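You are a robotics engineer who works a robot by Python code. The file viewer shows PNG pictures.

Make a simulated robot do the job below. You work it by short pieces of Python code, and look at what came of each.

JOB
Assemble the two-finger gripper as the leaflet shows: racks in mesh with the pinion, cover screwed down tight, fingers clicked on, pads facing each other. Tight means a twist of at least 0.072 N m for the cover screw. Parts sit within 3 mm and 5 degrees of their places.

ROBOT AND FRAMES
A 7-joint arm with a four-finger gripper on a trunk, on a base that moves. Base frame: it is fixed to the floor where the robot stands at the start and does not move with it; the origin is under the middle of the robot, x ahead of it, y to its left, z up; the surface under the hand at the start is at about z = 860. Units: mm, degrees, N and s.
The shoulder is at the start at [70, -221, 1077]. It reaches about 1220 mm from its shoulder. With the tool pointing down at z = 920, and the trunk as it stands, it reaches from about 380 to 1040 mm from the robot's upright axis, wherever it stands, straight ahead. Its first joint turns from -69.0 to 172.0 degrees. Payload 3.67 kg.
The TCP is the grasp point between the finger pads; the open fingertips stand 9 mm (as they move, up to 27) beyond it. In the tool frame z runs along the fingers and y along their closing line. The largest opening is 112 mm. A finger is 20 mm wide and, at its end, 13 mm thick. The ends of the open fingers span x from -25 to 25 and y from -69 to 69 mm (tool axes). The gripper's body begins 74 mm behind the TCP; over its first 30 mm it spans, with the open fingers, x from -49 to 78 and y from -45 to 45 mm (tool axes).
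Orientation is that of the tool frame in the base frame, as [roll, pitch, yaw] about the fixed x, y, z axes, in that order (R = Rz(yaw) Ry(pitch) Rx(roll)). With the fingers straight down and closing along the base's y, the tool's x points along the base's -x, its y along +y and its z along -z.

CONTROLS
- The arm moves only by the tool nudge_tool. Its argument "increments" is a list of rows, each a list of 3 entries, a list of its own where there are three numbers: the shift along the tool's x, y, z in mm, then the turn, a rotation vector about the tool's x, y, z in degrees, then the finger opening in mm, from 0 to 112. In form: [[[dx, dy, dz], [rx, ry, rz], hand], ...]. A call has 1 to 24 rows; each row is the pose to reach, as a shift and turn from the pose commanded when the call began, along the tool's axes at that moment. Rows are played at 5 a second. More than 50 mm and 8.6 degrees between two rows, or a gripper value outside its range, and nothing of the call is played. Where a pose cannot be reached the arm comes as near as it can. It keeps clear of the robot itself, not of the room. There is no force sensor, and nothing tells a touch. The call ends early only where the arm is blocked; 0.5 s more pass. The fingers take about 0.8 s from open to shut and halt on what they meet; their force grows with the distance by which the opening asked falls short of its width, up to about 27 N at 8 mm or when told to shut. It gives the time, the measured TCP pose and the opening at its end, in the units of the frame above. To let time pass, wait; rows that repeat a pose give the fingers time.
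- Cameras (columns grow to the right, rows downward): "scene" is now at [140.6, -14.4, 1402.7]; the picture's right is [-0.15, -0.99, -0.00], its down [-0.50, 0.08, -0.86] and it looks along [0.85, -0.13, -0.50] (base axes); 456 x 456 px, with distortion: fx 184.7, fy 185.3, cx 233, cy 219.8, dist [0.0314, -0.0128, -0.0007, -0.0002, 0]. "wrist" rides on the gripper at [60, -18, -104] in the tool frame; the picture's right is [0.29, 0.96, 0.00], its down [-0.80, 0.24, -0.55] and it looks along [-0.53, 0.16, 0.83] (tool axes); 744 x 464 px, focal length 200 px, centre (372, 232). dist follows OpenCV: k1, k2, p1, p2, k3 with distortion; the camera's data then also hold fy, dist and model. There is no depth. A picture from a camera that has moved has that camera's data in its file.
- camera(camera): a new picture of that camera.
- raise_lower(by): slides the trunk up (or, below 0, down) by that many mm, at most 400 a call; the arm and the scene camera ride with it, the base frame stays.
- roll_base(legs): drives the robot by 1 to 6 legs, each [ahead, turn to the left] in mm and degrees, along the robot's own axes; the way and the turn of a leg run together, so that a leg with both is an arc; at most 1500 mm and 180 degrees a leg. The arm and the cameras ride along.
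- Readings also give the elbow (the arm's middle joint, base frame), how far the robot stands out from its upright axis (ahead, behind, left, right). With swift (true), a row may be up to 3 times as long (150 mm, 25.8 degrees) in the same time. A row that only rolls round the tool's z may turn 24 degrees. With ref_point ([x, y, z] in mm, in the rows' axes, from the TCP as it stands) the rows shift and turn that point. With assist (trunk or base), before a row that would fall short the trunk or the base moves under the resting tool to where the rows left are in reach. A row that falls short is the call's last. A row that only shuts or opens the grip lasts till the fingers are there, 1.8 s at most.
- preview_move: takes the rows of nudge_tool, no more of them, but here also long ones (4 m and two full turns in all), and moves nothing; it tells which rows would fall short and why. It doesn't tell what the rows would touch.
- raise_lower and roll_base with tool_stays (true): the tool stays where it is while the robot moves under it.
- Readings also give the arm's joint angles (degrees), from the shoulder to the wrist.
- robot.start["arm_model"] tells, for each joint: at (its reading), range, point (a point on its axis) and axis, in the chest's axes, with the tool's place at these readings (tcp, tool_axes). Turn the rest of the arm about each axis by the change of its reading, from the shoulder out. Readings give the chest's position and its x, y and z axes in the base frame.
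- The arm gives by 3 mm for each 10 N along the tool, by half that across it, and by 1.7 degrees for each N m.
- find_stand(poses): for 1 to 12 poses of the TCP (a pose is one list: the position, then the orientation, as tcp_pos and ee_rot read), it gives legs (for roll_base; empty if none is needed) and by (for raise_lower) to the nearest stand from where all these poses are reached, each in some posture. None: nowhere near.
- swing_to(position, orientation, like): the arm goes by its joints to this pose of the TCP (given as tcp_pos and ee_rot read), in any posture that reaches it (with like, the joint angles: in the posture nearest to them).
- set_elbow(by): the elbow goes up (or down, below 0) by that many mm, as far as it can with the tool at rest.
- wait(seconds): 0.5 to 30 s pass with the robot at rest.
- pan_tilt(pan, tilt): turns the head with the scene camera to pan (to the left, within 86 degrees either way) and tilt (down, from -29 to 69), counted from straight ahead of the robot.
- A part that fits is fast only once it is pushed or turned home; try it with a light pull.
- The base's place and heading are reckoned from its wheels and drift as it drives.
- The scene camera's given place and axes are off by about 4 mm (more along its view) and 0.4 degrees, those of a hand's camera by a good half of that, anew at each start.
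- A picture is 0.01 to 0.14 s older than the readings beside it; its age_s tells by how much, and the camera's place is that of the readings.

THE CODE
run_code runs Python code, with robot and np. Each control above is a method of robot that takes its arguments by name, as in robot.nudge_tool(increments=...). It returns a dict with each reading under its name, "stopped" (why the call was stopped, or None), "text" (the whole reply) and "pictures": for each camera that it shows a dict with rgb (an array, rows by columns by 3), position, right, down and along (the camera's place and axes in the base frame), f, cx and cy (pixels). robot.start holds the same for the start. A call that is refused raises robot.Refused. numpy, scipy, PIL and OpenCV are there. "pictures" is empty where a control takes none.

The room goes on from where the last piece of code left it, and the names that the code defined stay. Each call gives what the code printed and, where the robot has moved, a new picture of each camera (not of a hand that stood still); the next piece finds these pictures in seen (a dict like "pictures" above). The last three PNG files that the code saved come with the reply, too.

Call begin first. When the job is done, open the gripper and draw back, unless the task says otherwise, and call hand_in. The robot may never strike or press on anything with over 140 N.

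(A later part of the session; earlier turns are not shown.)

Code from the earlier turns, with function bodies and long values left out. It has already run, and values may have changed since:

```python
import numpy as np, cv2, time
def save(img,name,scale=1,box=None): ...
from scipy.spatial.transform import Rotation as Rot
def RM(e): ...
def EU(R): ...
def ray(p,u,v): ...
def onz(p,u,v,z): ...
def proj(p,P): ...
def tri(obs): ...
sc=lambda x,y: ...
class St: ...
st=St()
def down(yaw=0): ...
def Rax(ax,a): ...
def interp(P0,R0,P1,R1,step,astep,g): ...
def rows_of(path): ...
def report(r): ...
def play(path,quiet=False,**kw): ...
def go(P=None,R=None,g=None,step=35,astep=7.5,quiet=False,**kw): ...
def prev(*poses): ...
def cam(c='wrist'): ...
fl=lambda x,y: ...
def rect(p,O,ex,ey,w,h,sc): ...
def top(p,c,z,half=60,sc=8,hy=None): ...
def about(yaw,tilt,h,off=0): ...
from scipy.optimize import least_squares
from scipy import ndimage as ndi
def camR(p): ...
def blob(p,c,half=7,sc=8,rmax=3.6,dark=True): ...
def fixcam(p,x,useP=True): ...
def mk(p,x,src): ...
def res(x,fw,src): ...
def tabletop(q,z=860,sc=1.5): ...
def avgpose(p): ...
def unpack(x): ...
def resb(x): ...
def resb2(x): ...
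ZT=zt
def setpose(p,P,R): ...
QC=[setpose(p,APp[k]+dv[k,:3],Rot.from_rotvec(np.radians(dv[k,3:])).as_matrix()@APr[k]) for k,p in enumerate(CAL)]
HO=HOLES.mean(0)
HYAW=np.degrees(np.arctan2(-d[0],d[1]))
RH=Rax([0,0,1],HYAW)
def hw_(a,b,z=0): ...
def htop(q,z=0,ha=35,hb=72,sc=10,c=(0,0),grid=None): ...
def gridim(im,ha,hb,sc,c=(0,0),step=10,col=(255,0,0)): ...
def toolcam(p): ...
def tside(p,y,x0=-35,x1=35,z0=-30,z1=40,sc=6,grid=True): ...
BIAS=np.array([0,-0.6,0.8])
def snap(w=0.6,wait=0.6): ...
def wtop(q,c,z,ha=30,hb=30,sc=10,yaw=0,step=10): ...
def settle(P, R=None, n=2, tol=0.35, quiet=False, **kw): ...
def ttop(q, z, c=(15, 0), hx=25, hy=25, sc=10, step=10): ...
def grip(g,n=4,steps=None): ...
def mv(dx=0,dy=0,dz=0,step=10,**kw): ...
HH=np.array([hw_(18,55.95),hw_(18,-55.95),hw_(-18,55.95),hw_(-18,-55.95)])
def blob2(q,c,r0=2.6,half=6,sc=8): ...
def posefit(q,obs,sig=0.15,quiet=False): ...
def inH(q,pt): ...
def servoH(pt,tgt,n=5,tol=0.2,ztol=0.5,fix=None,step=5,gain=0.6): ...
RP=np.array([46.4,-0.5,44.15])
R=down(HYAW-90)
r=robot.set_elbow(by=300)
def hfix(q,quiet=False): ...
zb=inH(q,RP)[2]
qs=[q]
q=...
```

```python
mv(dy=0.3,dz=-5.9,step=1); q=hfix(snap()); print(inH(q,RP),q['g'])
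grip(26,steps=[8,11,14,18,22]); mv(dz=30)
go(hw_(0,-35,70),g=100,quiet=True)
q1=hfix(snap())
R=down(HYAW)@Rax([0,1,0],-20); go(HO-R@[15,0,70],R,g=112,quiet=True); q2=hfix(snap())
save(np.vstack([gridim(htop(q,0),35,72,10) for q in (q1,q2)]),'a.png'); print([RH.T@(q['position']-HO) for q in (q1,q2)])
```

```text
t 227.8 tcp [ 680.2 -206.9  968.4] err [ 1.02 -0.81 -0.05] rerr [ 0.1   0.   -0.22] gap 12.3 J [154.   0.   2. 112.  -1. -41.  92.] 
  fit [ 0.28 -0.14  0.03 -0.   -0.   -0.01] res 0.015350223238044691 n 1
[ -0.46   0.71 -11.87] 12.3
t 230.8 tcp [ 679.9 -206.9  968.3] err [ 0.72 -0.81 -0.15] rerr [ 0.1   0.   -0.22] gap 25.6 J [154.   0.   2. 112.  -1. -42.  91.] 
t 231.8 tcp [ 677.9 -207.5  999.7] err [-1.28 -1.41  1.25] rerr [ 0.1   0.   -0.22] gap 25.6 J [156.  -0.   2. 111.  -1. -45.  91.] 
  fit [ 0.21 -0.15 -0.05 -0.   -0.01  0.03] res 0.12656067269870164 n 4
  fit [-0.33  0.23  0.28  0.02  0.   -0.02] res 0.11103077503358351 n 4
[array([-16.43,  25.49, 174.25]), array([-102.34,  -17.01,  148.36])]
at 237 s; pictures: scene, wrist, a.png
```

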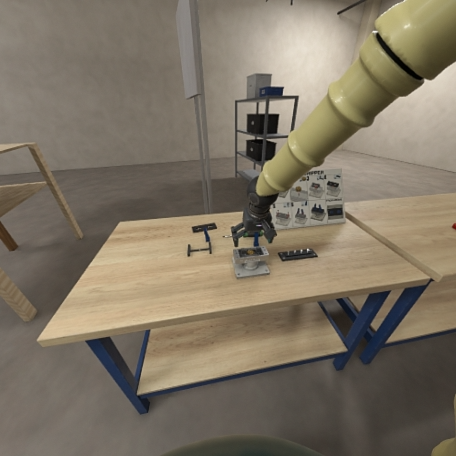

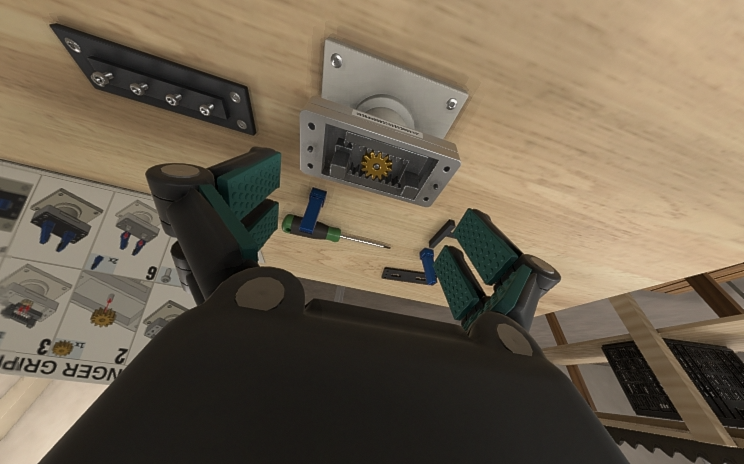

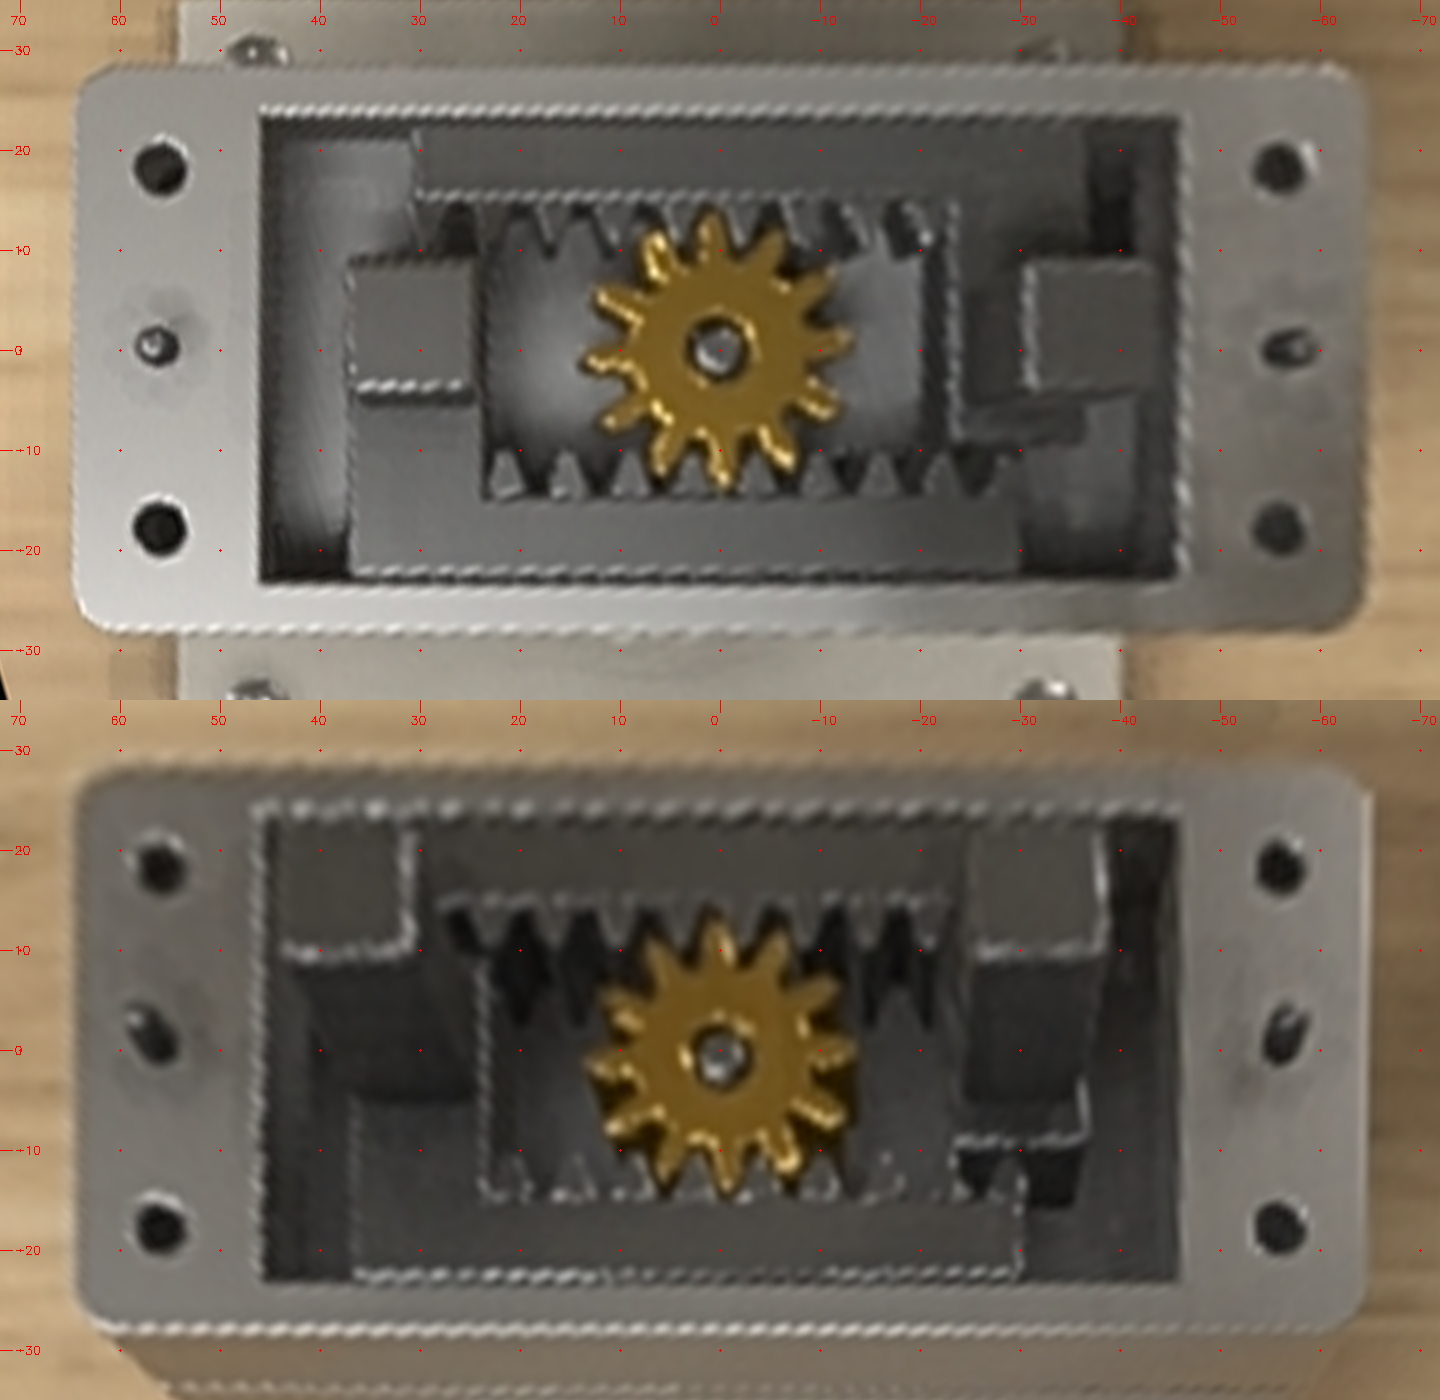

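```python
go([720,-140,1040],down(0),quiet=True)
go([960,10,1020],down(0),quiet=True); go([1000,12,960],quiet=True); CV=[snap()]
go([995,20,990],down(-80),g=80,quiet=True); go([1000,-10,935],down(-80)); CV.append(snap())
save(np.vstack([wtop(q,[1000,13],ZT+4,38,75,10,yaw=10) for q in CV]),'a.png'); print([q['position'] for q in CV])
```

```text
t 245.3 tcp [999.5  -8.8 937.1] err [-0.5  1.2  2.1] rerr [0.1  0.02 0.1 ] gap 79.7 J [115.  -8.  16.  43. -12. -73.  97.] 
[array([ 939.16,   -5.84, 1064.6 ]), array([ 973.25,   46.63, 1040.62])]
at 246 s; pictures: scene, wrist, a.png
```

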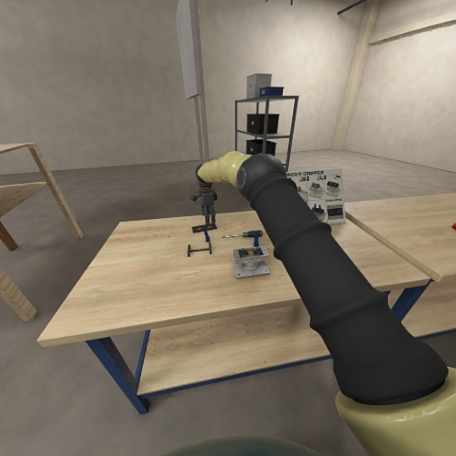

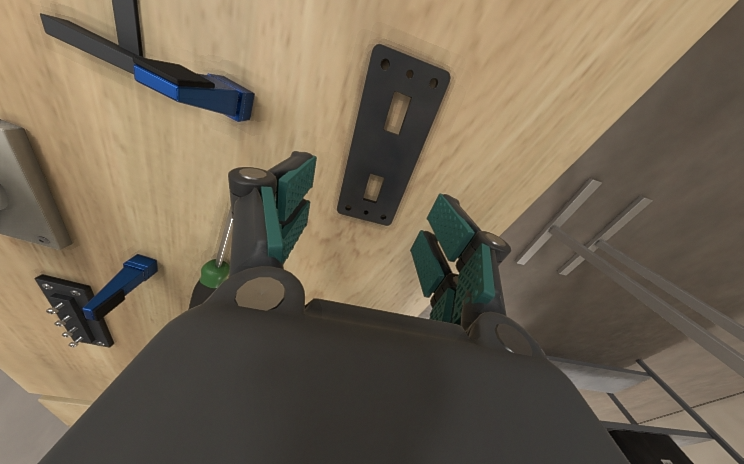

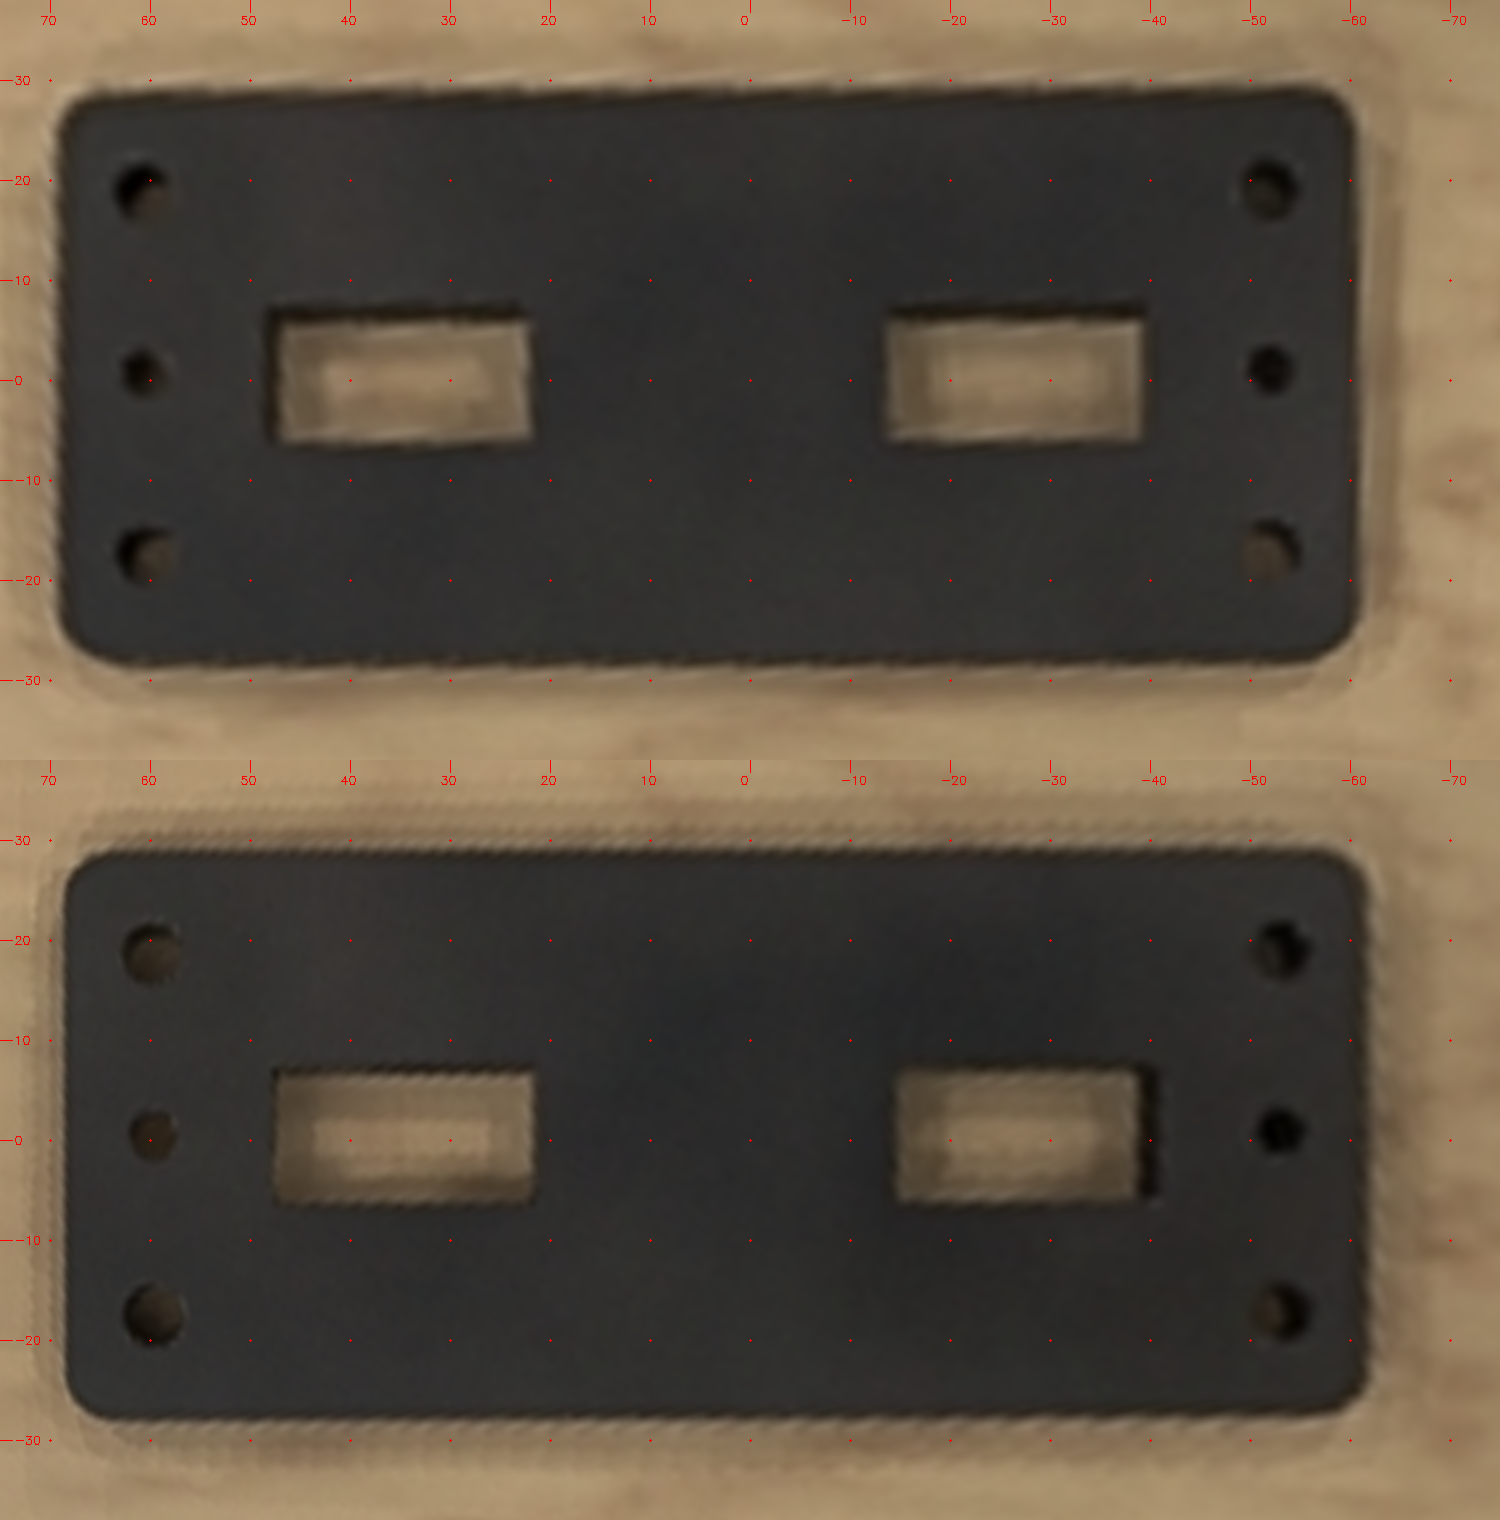

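```python
def gmask(q):
    f=q['rgb'].astype(int); green=(f[...,1]>f[...,0]+6)&(f[...,1]>=f[...,2])
    m=np.zeros(green.shape,np.uint8); g=q['g']
    # generous hull of the hand, from the tool frame
    tc=toolcam(q)
    for sgn in (1,-1):
        pts=[[x,sgn*y,z] for x in (-28,29) for y,z in ((g/2-2,28),(g/2+16,28),(g/2+27,-25),(g/2-2,-30),(min(g/2,25),-70),(60,-70))]
        cv2.fillConvexPoly(m,cv2.convexHull(np.clip(proj(tc,pts),-2000,2000).astype(np.int32)),1)
    cv2.fillPoly(m,[np.array([[30,463],[160,315],[230,258],[300,262],[310,292],[470,312],[520,305],[560,350],[640,463]],np.int32)],1)
    return m>0
def hp(q,s=3):
    g=np.log(q['rgb'].astype(np.float32).mean(2)+20); return ndi.gaussian_filter(g,0.8)-ndi.gaussian_filter(g,s)
def track(qr,q,Xs,rotsig=0.05,quiet=True,sig=0.02):
    # Xs: world points on known surfaces; fits the pose of q so that it sees there what qr saw
    Ir,I=hp(qr),hp(q); ur=proj(qr,Xs); u=proj(q,Xs)
    ins=lambda u:(u[:,0]>8)&(u[:,0]<735)&(u[:,1]>8)&(u[:,1]<455)
    ok=ins(ur)&ins(u); Xs,ur,u=Xs[ok],ur[ok],u[ok]
    ok=~gmask(qr)[ur[:,1].astype(int),ur[:,0].astype(int)]&~gmask(q)[u[:,1].astype(int),u[:,0].astype(int)]; Xs,ur=Xs[ok],ur[ok]
    x=np.zeros(6)
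    for sm in (1.5,0.01):
        A=ndi.gaussian_filter(Ir,sm); B=ndi.spline_filter(ndi.gaussian_filter(I,sm),3)
        ref=ndi.map_coordinates(A,ur[:,::-1].T,order=3)
        def f(x):
            qq=setpose(q,q['TP']+x[:3],Rot.from_rotvec(np.radians(x[3:])).as_matrix()@q['TR'])
            e=(ndi.map_coordinates(B,proj(qq,Xs)[:,::-1].T,order=3,prefilter=False)-ref)/sig
            e=e/(1+e**2)**0.25
            return np.r_[e*0.3,x[:3]/3,x[3:]/rotsig]
        x=least_squares(f,x,max_nfev=20,diff_step=None,x_scale=[1,1,1,.1,.1,.1]).x
    if not quiet: print('  track',x,len(Xs))
    return setpose(q,q['TP']+x[:3],Rot.from_rotvec(np.radians(x[3:])).as_matrix()@q['TR'])
def gridpts(c,z,ha,hb,step=1.5,yaw=0):
    a,b=np.meshgrid(np.arange(-ha,ha+.01,step),np.arange(-hb,hb+.01,step))
    return np.c_[a.ravel(),b.ravel(),np.zeros(a.size)]@Rax([0,0,1],yaw).T+[c[0],c[1],z]
COV=np.array([999.93,16.85,ZT+4]); R=down(10.2-90)
go(COV+[0,0,45],R,g=68,quiet=True)
q=settle([COV[0],COV[1],ZT+27.5],R,step=8,n=1); qr=q
Xs=np.vstack([gridpts(COV,ZT+4,30,67,1.0,10.2)])
for i in range(8):
    mv(dz=-0.7,quiet=True); q=snap(); t=track(qr,q,Xs); print('cmd',round(st.P[2]-ZT,2),'read',(q['Pa'][2]-ZT).round(2),'vis',t['TP']-[COV[0],COV[1],ZT],q['g'])
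```

```text
at [1000.17   16.77  887.9 ] err [ 0.24 -0.08  0.03] cmd [999.57  17.59 886.92] g 67.6
cmd 25.85 read 25.17 vis [ 0.47 -0.22 26.25] 67.6
cmd 25.15 read 25.17 vis [ 0.5  -0.21 26.23] 67.6
cmd 24.45 read 25.82 vis [ 0.12 -0.38 25.23] 67.6
cmd 23.75 read 25.42 vis [ 0.35 -0.52 24.86] 67.6
cmd 23.05 read 24.99 vis [-0.36 -0.58 24.13] 67.6
cmd 22.35 read 24.53 vis [-0.03 -0.72 23.66] 67.6
cmd 21.65 read 23.41 vis [-0.42  0.15 23.25] 67.6
cmd 20.95 read 23.32 vis [-0.36  0.15 23.23] 67.6
at 257 s; pictures: scene, wrist
```

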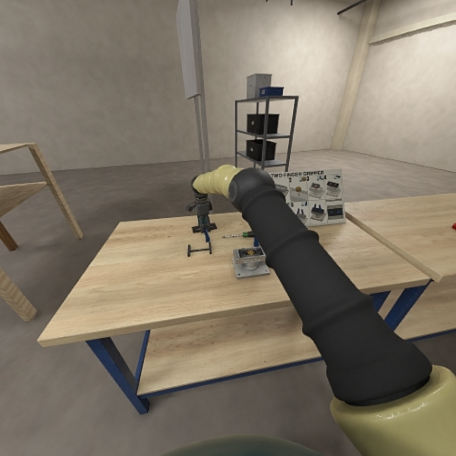

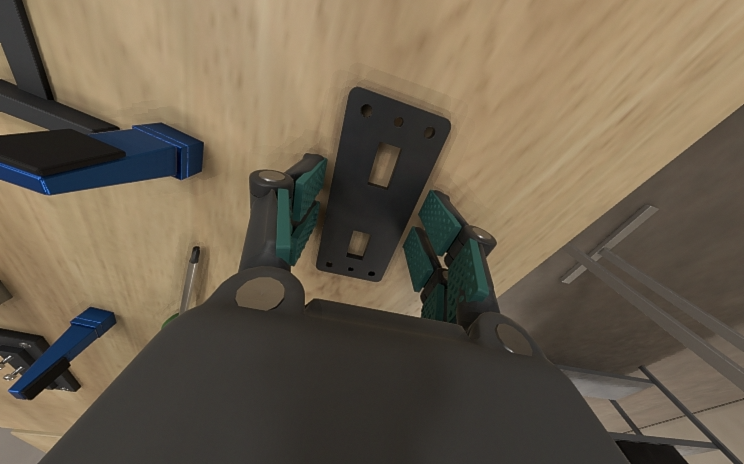

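```python
mv(dz=-0.7,quiet=True); q=snap(); t=track(qr,q,Xs); print('cmd',round(st.P[2]-ZT,2),'vis',t['TP']-[COV[0],COV[1],ZT])
go([st.P[0],st.P[1],ZT+24.8],step=2,quiet=True); q=snap(); t=track(qr,q,Xs); print('cmd',round(st.P[2]-ZT,2),'vis',t['TP']-[COV[0],COV[1],ZT])
for i in range(2):
    e=25.2-(t['TP'][2]-ZT)
    if abs(e)<0.3: break
    mv(dz=e,quiet=True); q=snap(); t=track(qr,q,Xs); print('cmd',round(st.P[2]-ZT,2),'vis',t['TP']-[COV[0],COV[1],ZT])
q0=q
grip(48,steps=[64,61,58,55,52]); q1=snap(); t1=track(qr,q1,Xs); print(t1['TP']-[COV[0],COV[1],ZT])
zc=t1['TP'][2]-ZT-4
mv(dz=6,step=2); q=snap()
save(np.hstack([ttop(x,zc,c=(0,0),hx=72,hy=35,sc=7,step=10) for x in (q0,q1,q)]),'a.png')
```

```text
cmd 20.25 vis [-0.34  0.16 23.21]
cmd 24.8 vis [ 0.13 -0.2  25.82]
cmd 24.18 vis [ 0.12 -0.15 25.77]
cmd 23.61 vis [ 0.44 -0.33 24.34]
t 263.8 tcp [1001.    16.5  885.5] err [ 1.43 -1.09  1.52] rerr [ 0.1   0.02 -0.1 ] gap 57.0 J [112. -10.  15.  42. -11. -70.  98.] 
[-0.34 -0.72 24.91]
t 265.5 tcp [999.6  15.5 889.8] err [ 0.03 -2.09 -0.18] rerr [ 0.1   0.02 -0.1 ] gap 57.0 J [112. -10.  15.  42. -11. -71.  98.]
at 266 s; pictures: scene, wrist, a.png
```

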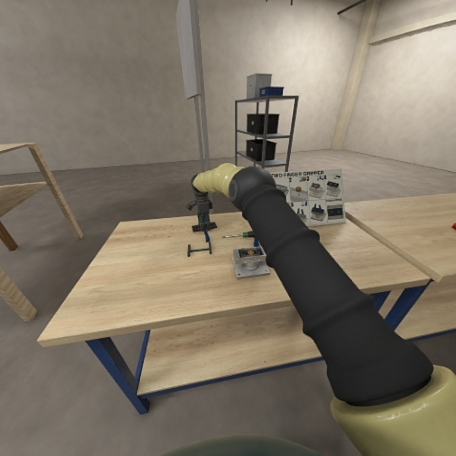

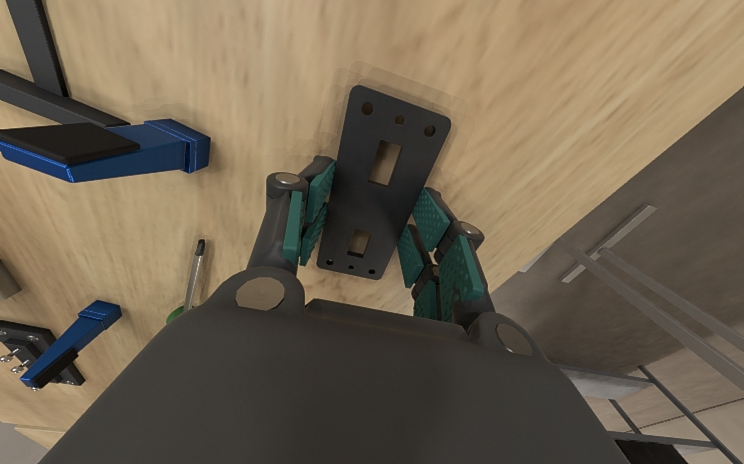

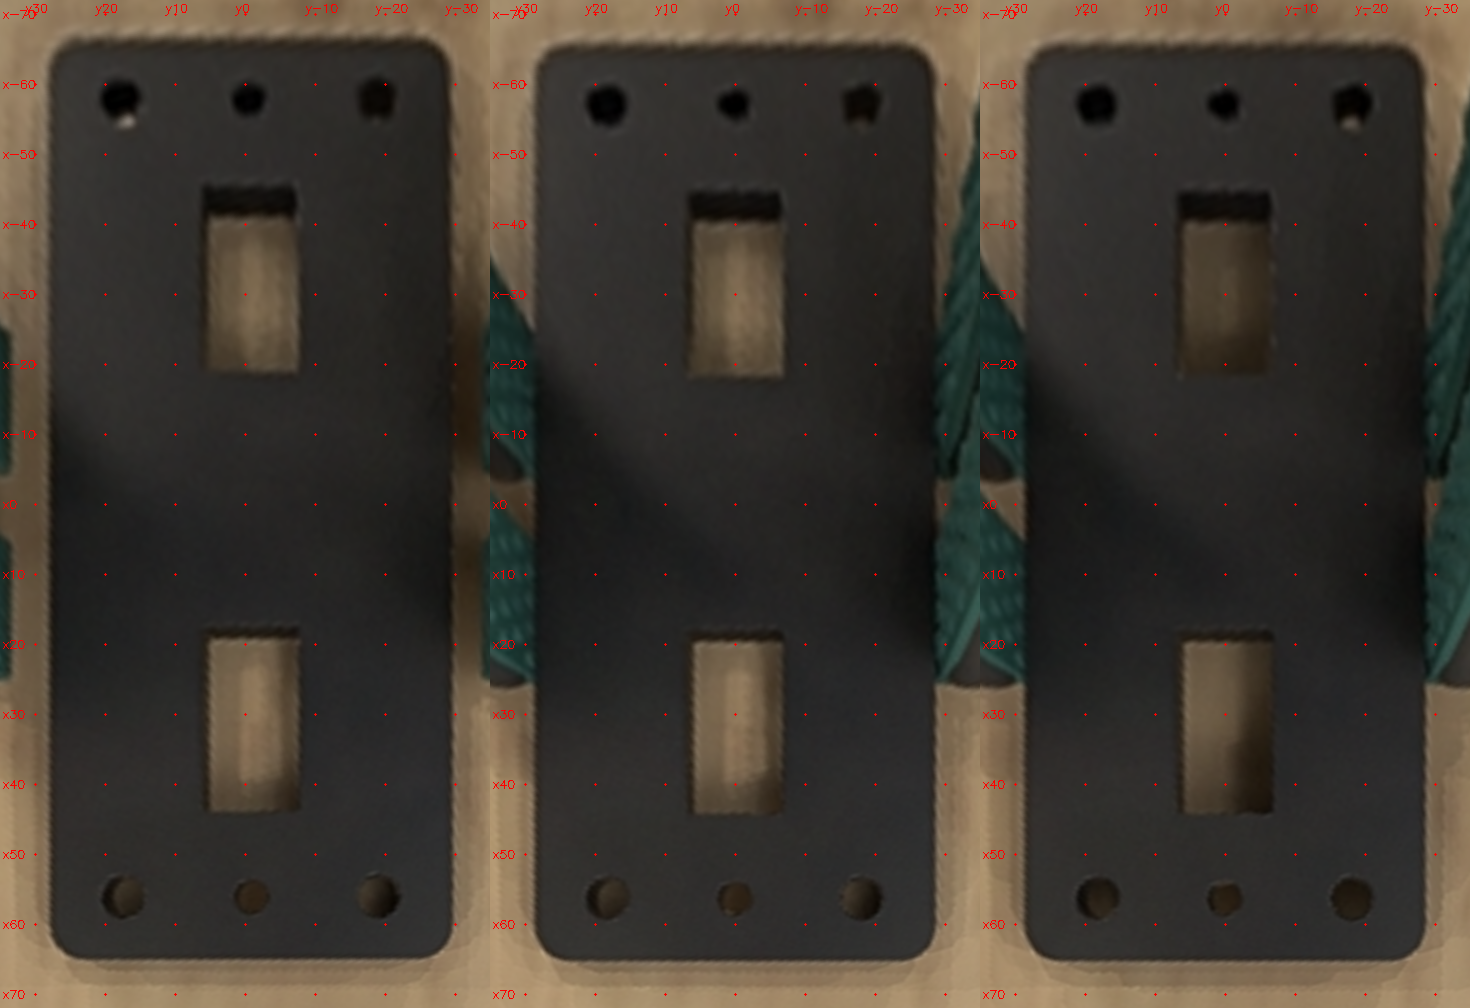

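```python
CP=np.array([0.3,-0.1,23.6]); R=down(HYAW-90)
go([st.P[0],st.P[1],1030],step=15,quiet=True)
go(hw_(0,0,70)-R@CP,R,step=20,quiet=True)
go(hw_(0,0,28)-R@CP-BIAS,R,step=8)
def tablepts(step=2.0):
    X=gridpts(HO,ZT,150,200,step); d=(X-HO)@RH
    keep=(np.abs(d[:,0])>85)|(np.abs(d[:,1])>125)
    keep&=~((X[:,0]>670)&(X[:,1]<-300))&(X[:,0]>530)&~((X[:,0]>790))
    return X[keep]
XT=tablepts()
def tfix(q,quiet=False,ks=None):
    if ks is None:
        ks=np.argsort([np.linalg.norm(x['position']-q['position'])+200*np.linalg.norm(x['along']-q['along']) for x in QC])[:2]
    out=[track(QC[k],q,XT,quiet=quiet) for k in ks]
    return setpose(q,np.mean([o['TP'] for o in out],0),Rot.from_matrix([o['TR'] for o in out]).mean().as_matrix())
q=snap(); t0=time.time(); print(inH(q,CP)); q=tfix(q); print(inH(q,CP),time.time()-t0)
save(np.vstack([gridim(htop(q,z),35,72,10) for z in (inH(q,CP)[2]+4,20)]),'a.png')
```

```text
t 274.4 tcp [ 678.2 -162.4  987.7] err [-0.69 -1.36  0.23] rerr [ 0.1   0.   -0.12] gap 57.0 J [154.   4.  10. 111. -12. -44. 105.] 
[-0.11 -0.18 27.84]
  track [-0.35  0.71  0.02  0.02 -0.01 -0.03] 3205
  track [-0.31  0.81  0.3   0.02 -0.01 -0.03] 3706
[-0.43  0.59 28.  ] 0.8153765201568604
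at 275 s; pictures: scene, wrist, a.png
```

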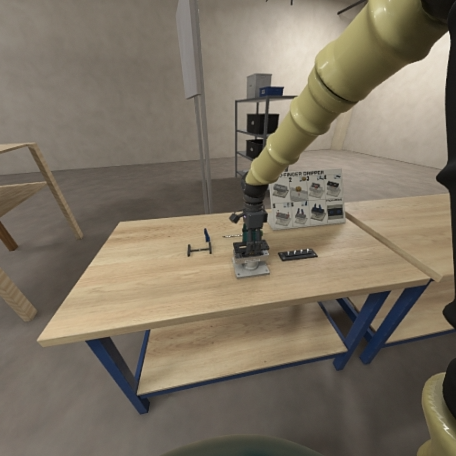

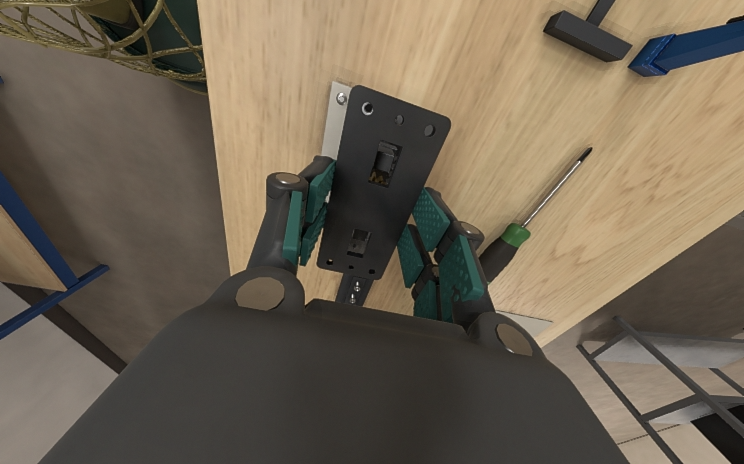

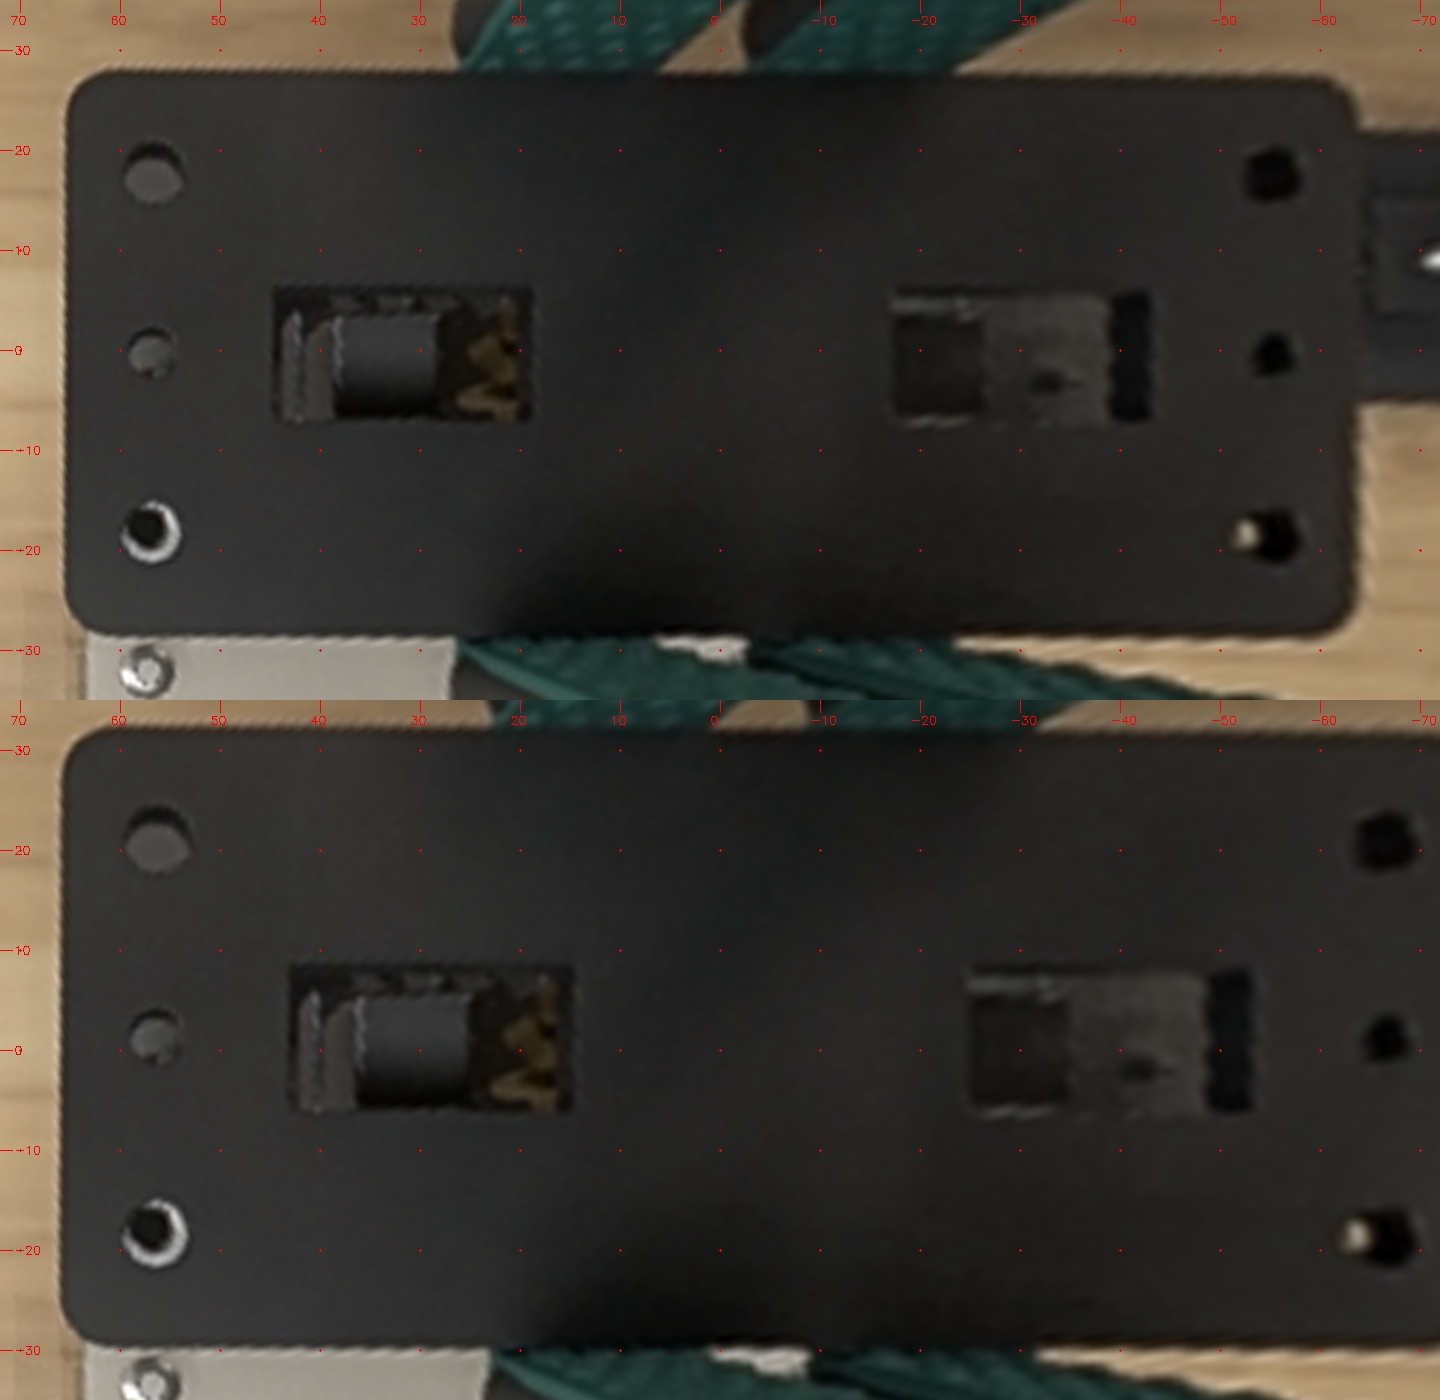

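```python
CP=np.array([0.5,-0.1,23.6])
q=servoH(CP,[0.1,0,22],fix=tfix,tol=0.3)
mv(dz=-6,step=1.5); q1=tfix(snap(),quiet=True); print(inH(q1,CP))
mv(dz=-8,step=1.5); q=servoH(CP,[0,0,8],fix=tfix,tol=0.25)
print(inH(q,CP))
save(np.vstack([gridim(htop(x,inH(x,CP)[2]+4),35,72,10) for x in (q1,q)]),'a.png')
```

```text
-> [ 0.6   1.48 22.03]
  -> [ 0.59  0.6  21.27]
  -> [ 0.27  0.74 21.54]
  -> [ 0.24  0.73 21.56]
  -> [ 0.55 -0.65 22.27]
t 282.2 tcp [ 679.2 -165.8  977. ] err [ 0.72 -2.15  0.6 ] rerr [ 0.1   0.1  -0.12] gap 57.0 J [153.   4.  10. 112. -12. -43. 105.] 
[-0.09 -1.48 16.57]
t 284.3 tcp [ 678.  -164.9  968.2] err [-0.48 -1.25 -0.2 ] rerr [ 0.1   0.1  -0.12] gap 57.0 J [152.   4.  10. 112. -12. -42. 105.] 
  -> [ 0.02 -1.04  8.11]
  -> [-0.54  0.63  8.33]
  -> [-0.56  0.63  8.3 ]
  -> [0.51 0.01 7.69]
  -> [-0.12 -0.4   8.12]
[-0.12 -0.4   8.12]
at 290 s; pictures: scene, wrist, a.png
```

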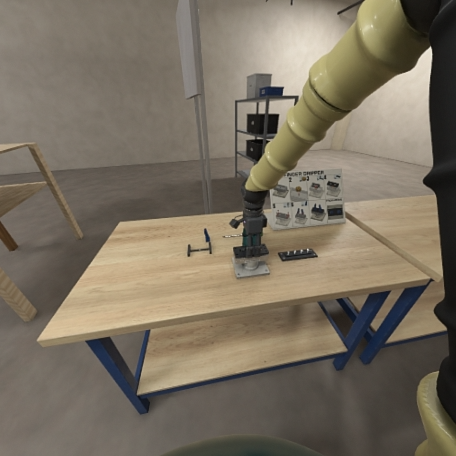

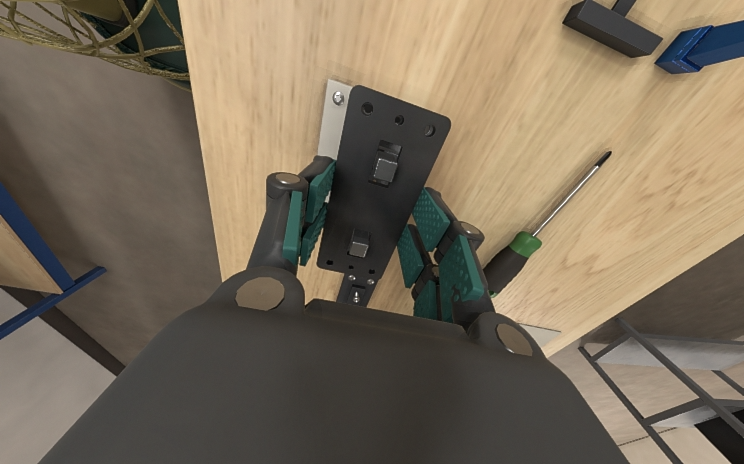

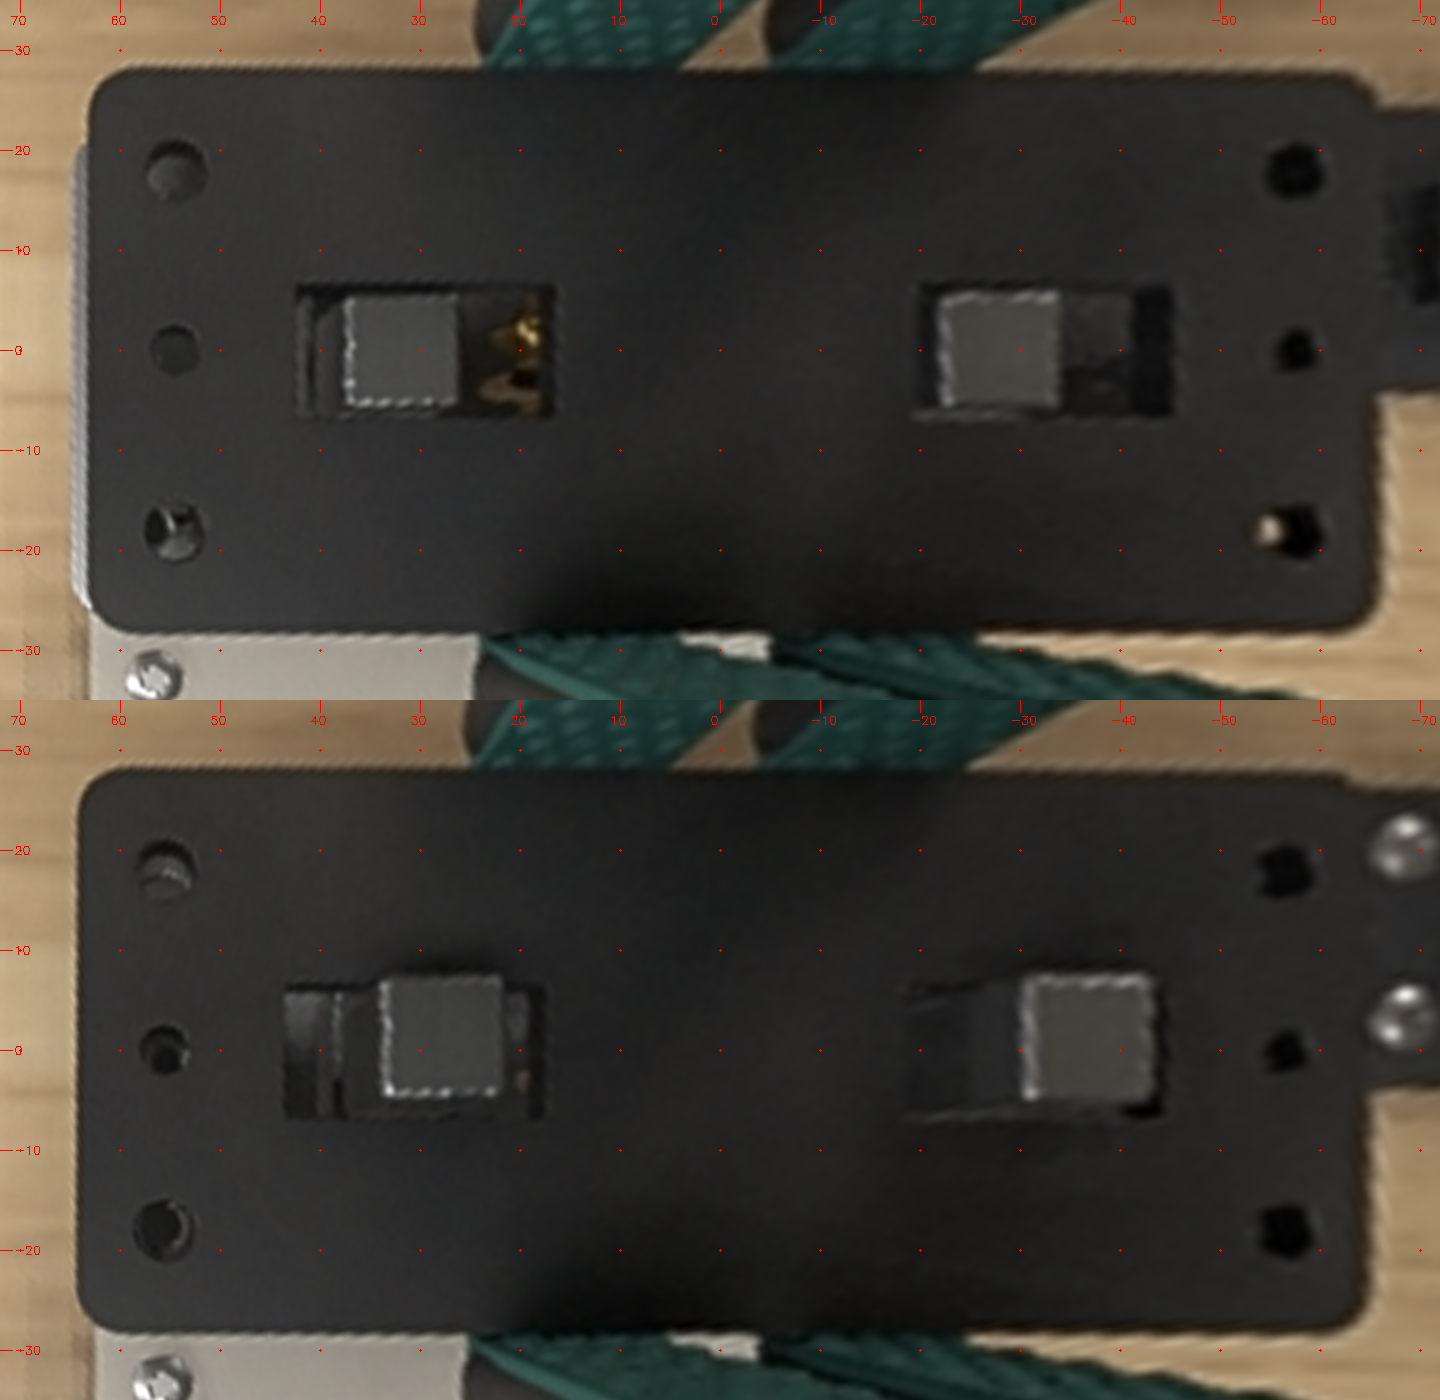

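```python
mv(dy=0.3,dz=-4,step=1); q1=tfix(snap(),quiet=True); print(inH(q1,CP),q1['g'])
mv(dz=-4.3,step=1); q=tfix(snap(),quiet=True); print(inH(q,CP),q['g'])
save(np.vstack([gridim(htop(x,inH(x,CP)[2]+4),35,72,10) for x in (q1,q)]),'a.png')
```

```text
t 291.3 tcp [ 679.5 -161.9  965. ] err [ 0.96 -0.91  1.17] rerr [ 0.1   0.1  -0.12] gap 57.0 J [152.   4.  10. 112. -12. -42. 105.] 
[-0.26  0.63  4.52] 57.0
t 293.0 tcp [ 678.6 -162.8  962.3] err [ 0.06 -1.81  2.77] rerr [ 0.2   0.1  -0.12] gap 57.0 J [152.   4.  10. 112. -12. -42. 105.] 
[0.13 0.45 1.9 ] 57.0
at 294 s; pictures: scene, wrist, a.png
```

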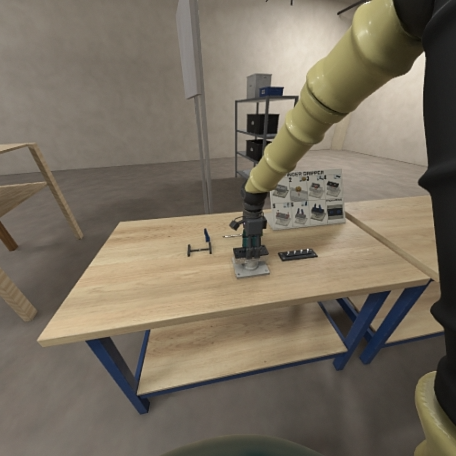

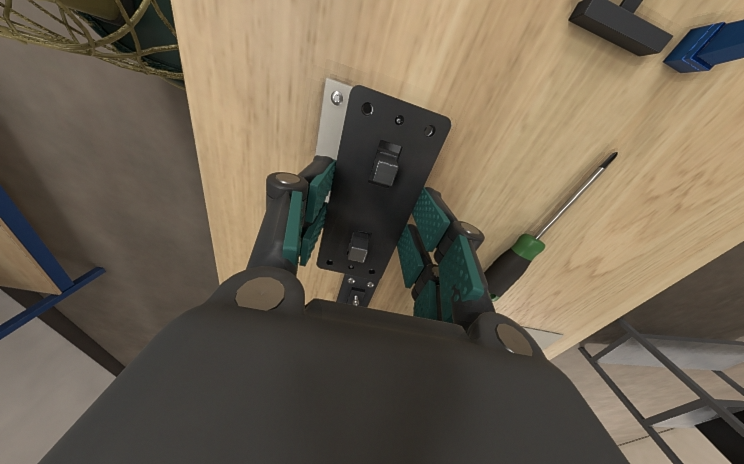

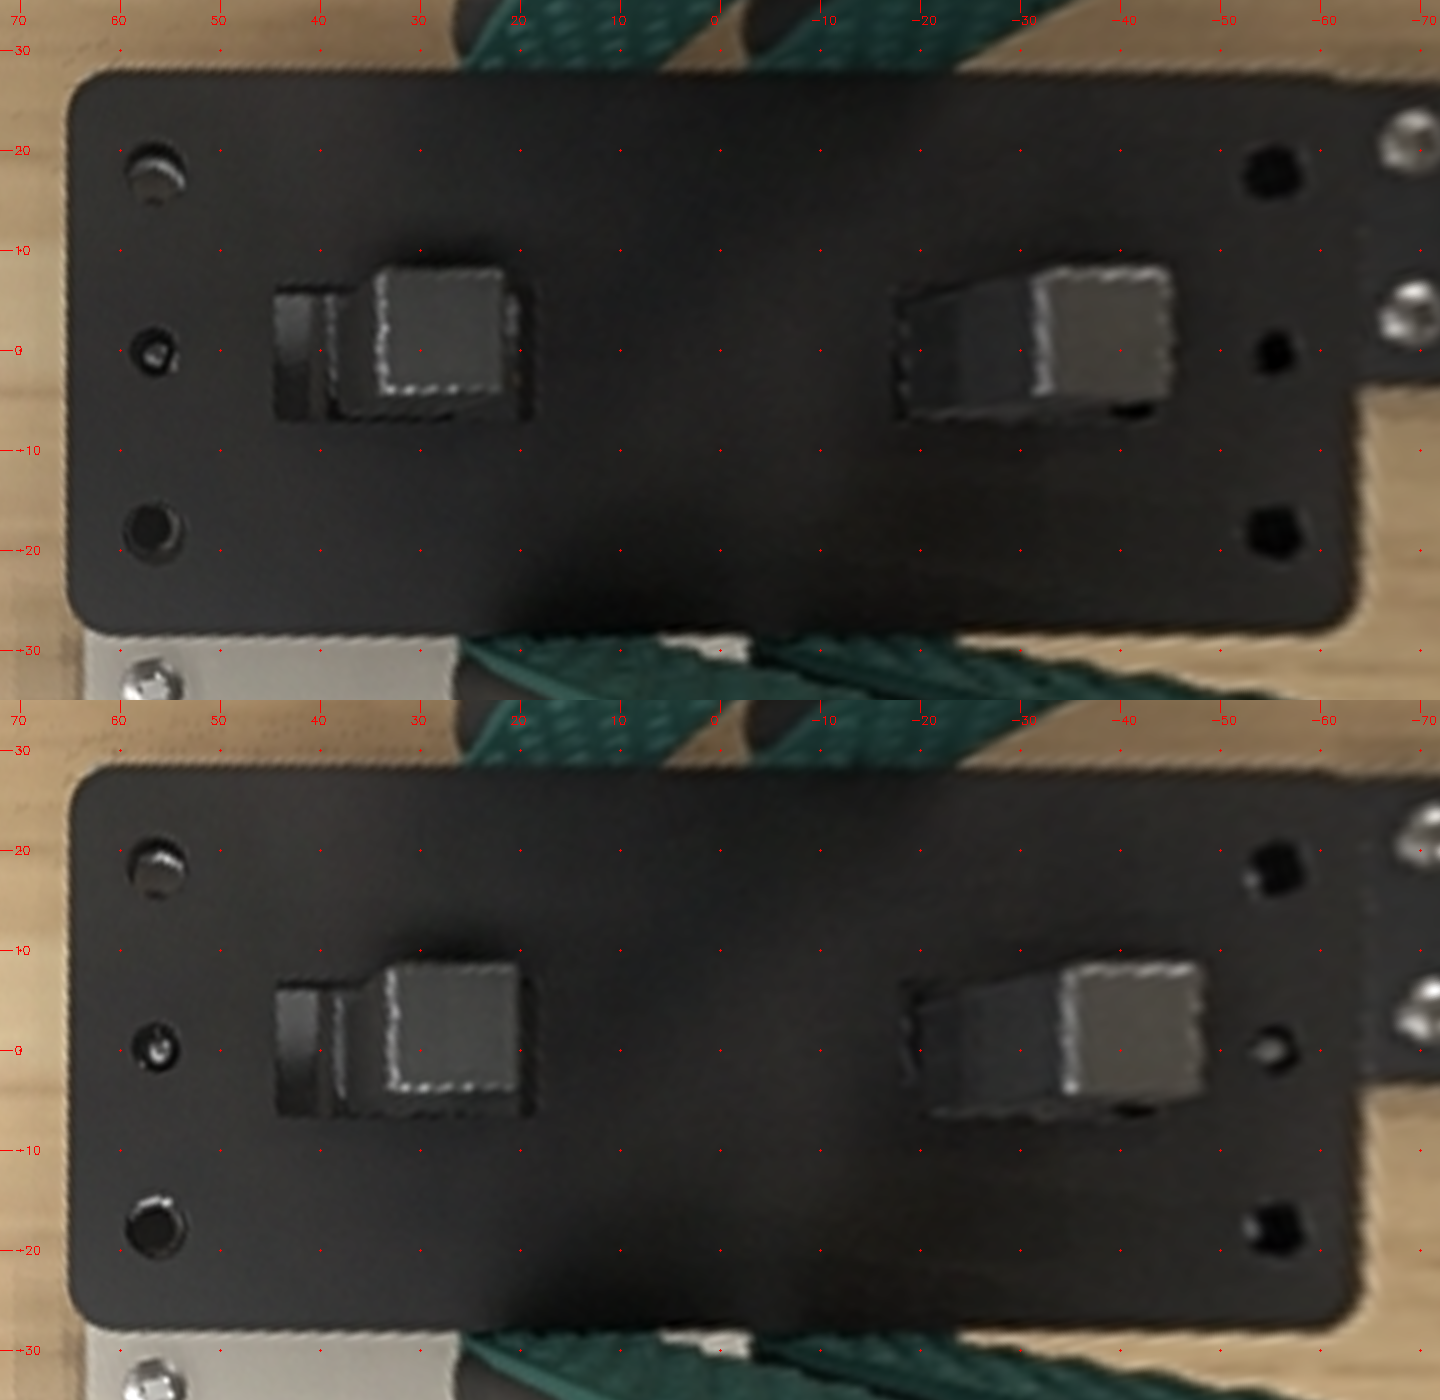

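```python
mv(dz=0.8,quiet=True)
grip(72,steps=[53,56,59,62,66]); mv(dz=40)
go(hw_(0,0,90),g=112,quiet=True)
R=down(HYAW)@Rax([0,1,0],-40); go(HO-R@[15,0,75],R,quiet=True); q2=snap(); q2=tfix(q2,ks=[9])
def hside(q,a=-28.4,hb=72,z0=30,z1=-30,sc=10):
    im=rect(q,hw_(a,hb,z0),-RH[:,1],[0,0,-1],2*hb,z0-z1,sc).copy()
    for z in range(int(z0//5*5),int(z1),-5):
        y=int((z0-z)*sc); cv2.line(im,(0,y),(15,y),(255,0,0),1); cv2.putText(im,str(z),(17,y+4),0,0.4,(255,0,0),1)
        for x in range(70,im.shape[1],100): cv2.circle(im,(x,y),1,(255,0,0),-1)
    return im
save(np.vstack([hside(q2),gridim(htop(q2,5),35,72,10)]),'a.png'); print(RH.T@(q2['position']-HO))
```

```text
t 296.5 tcp [ 678.5 -161.8  960.7] err [-0.04 -0.81  0.37] rerr [ 0.3   0.2  -0.12] gap 71.6 J [152.   4.  10. 112. -12. -42. 105.] 
t 297.7 tcp [ 678.5 -161.9 1002.2] err [-0.04 -0.91  1.87] rerr [ 0.3   0.1  -0.12] gap 71.6 J [155.   5.  10. 111. -12. -46. 105.] 
  track [ 0.31 -0.78  0.58  0.   -0.02 -0.01] 5224
[-149.79  -17.88  108.02]
at 304 s; pictures: scene, wrist, a.png
```

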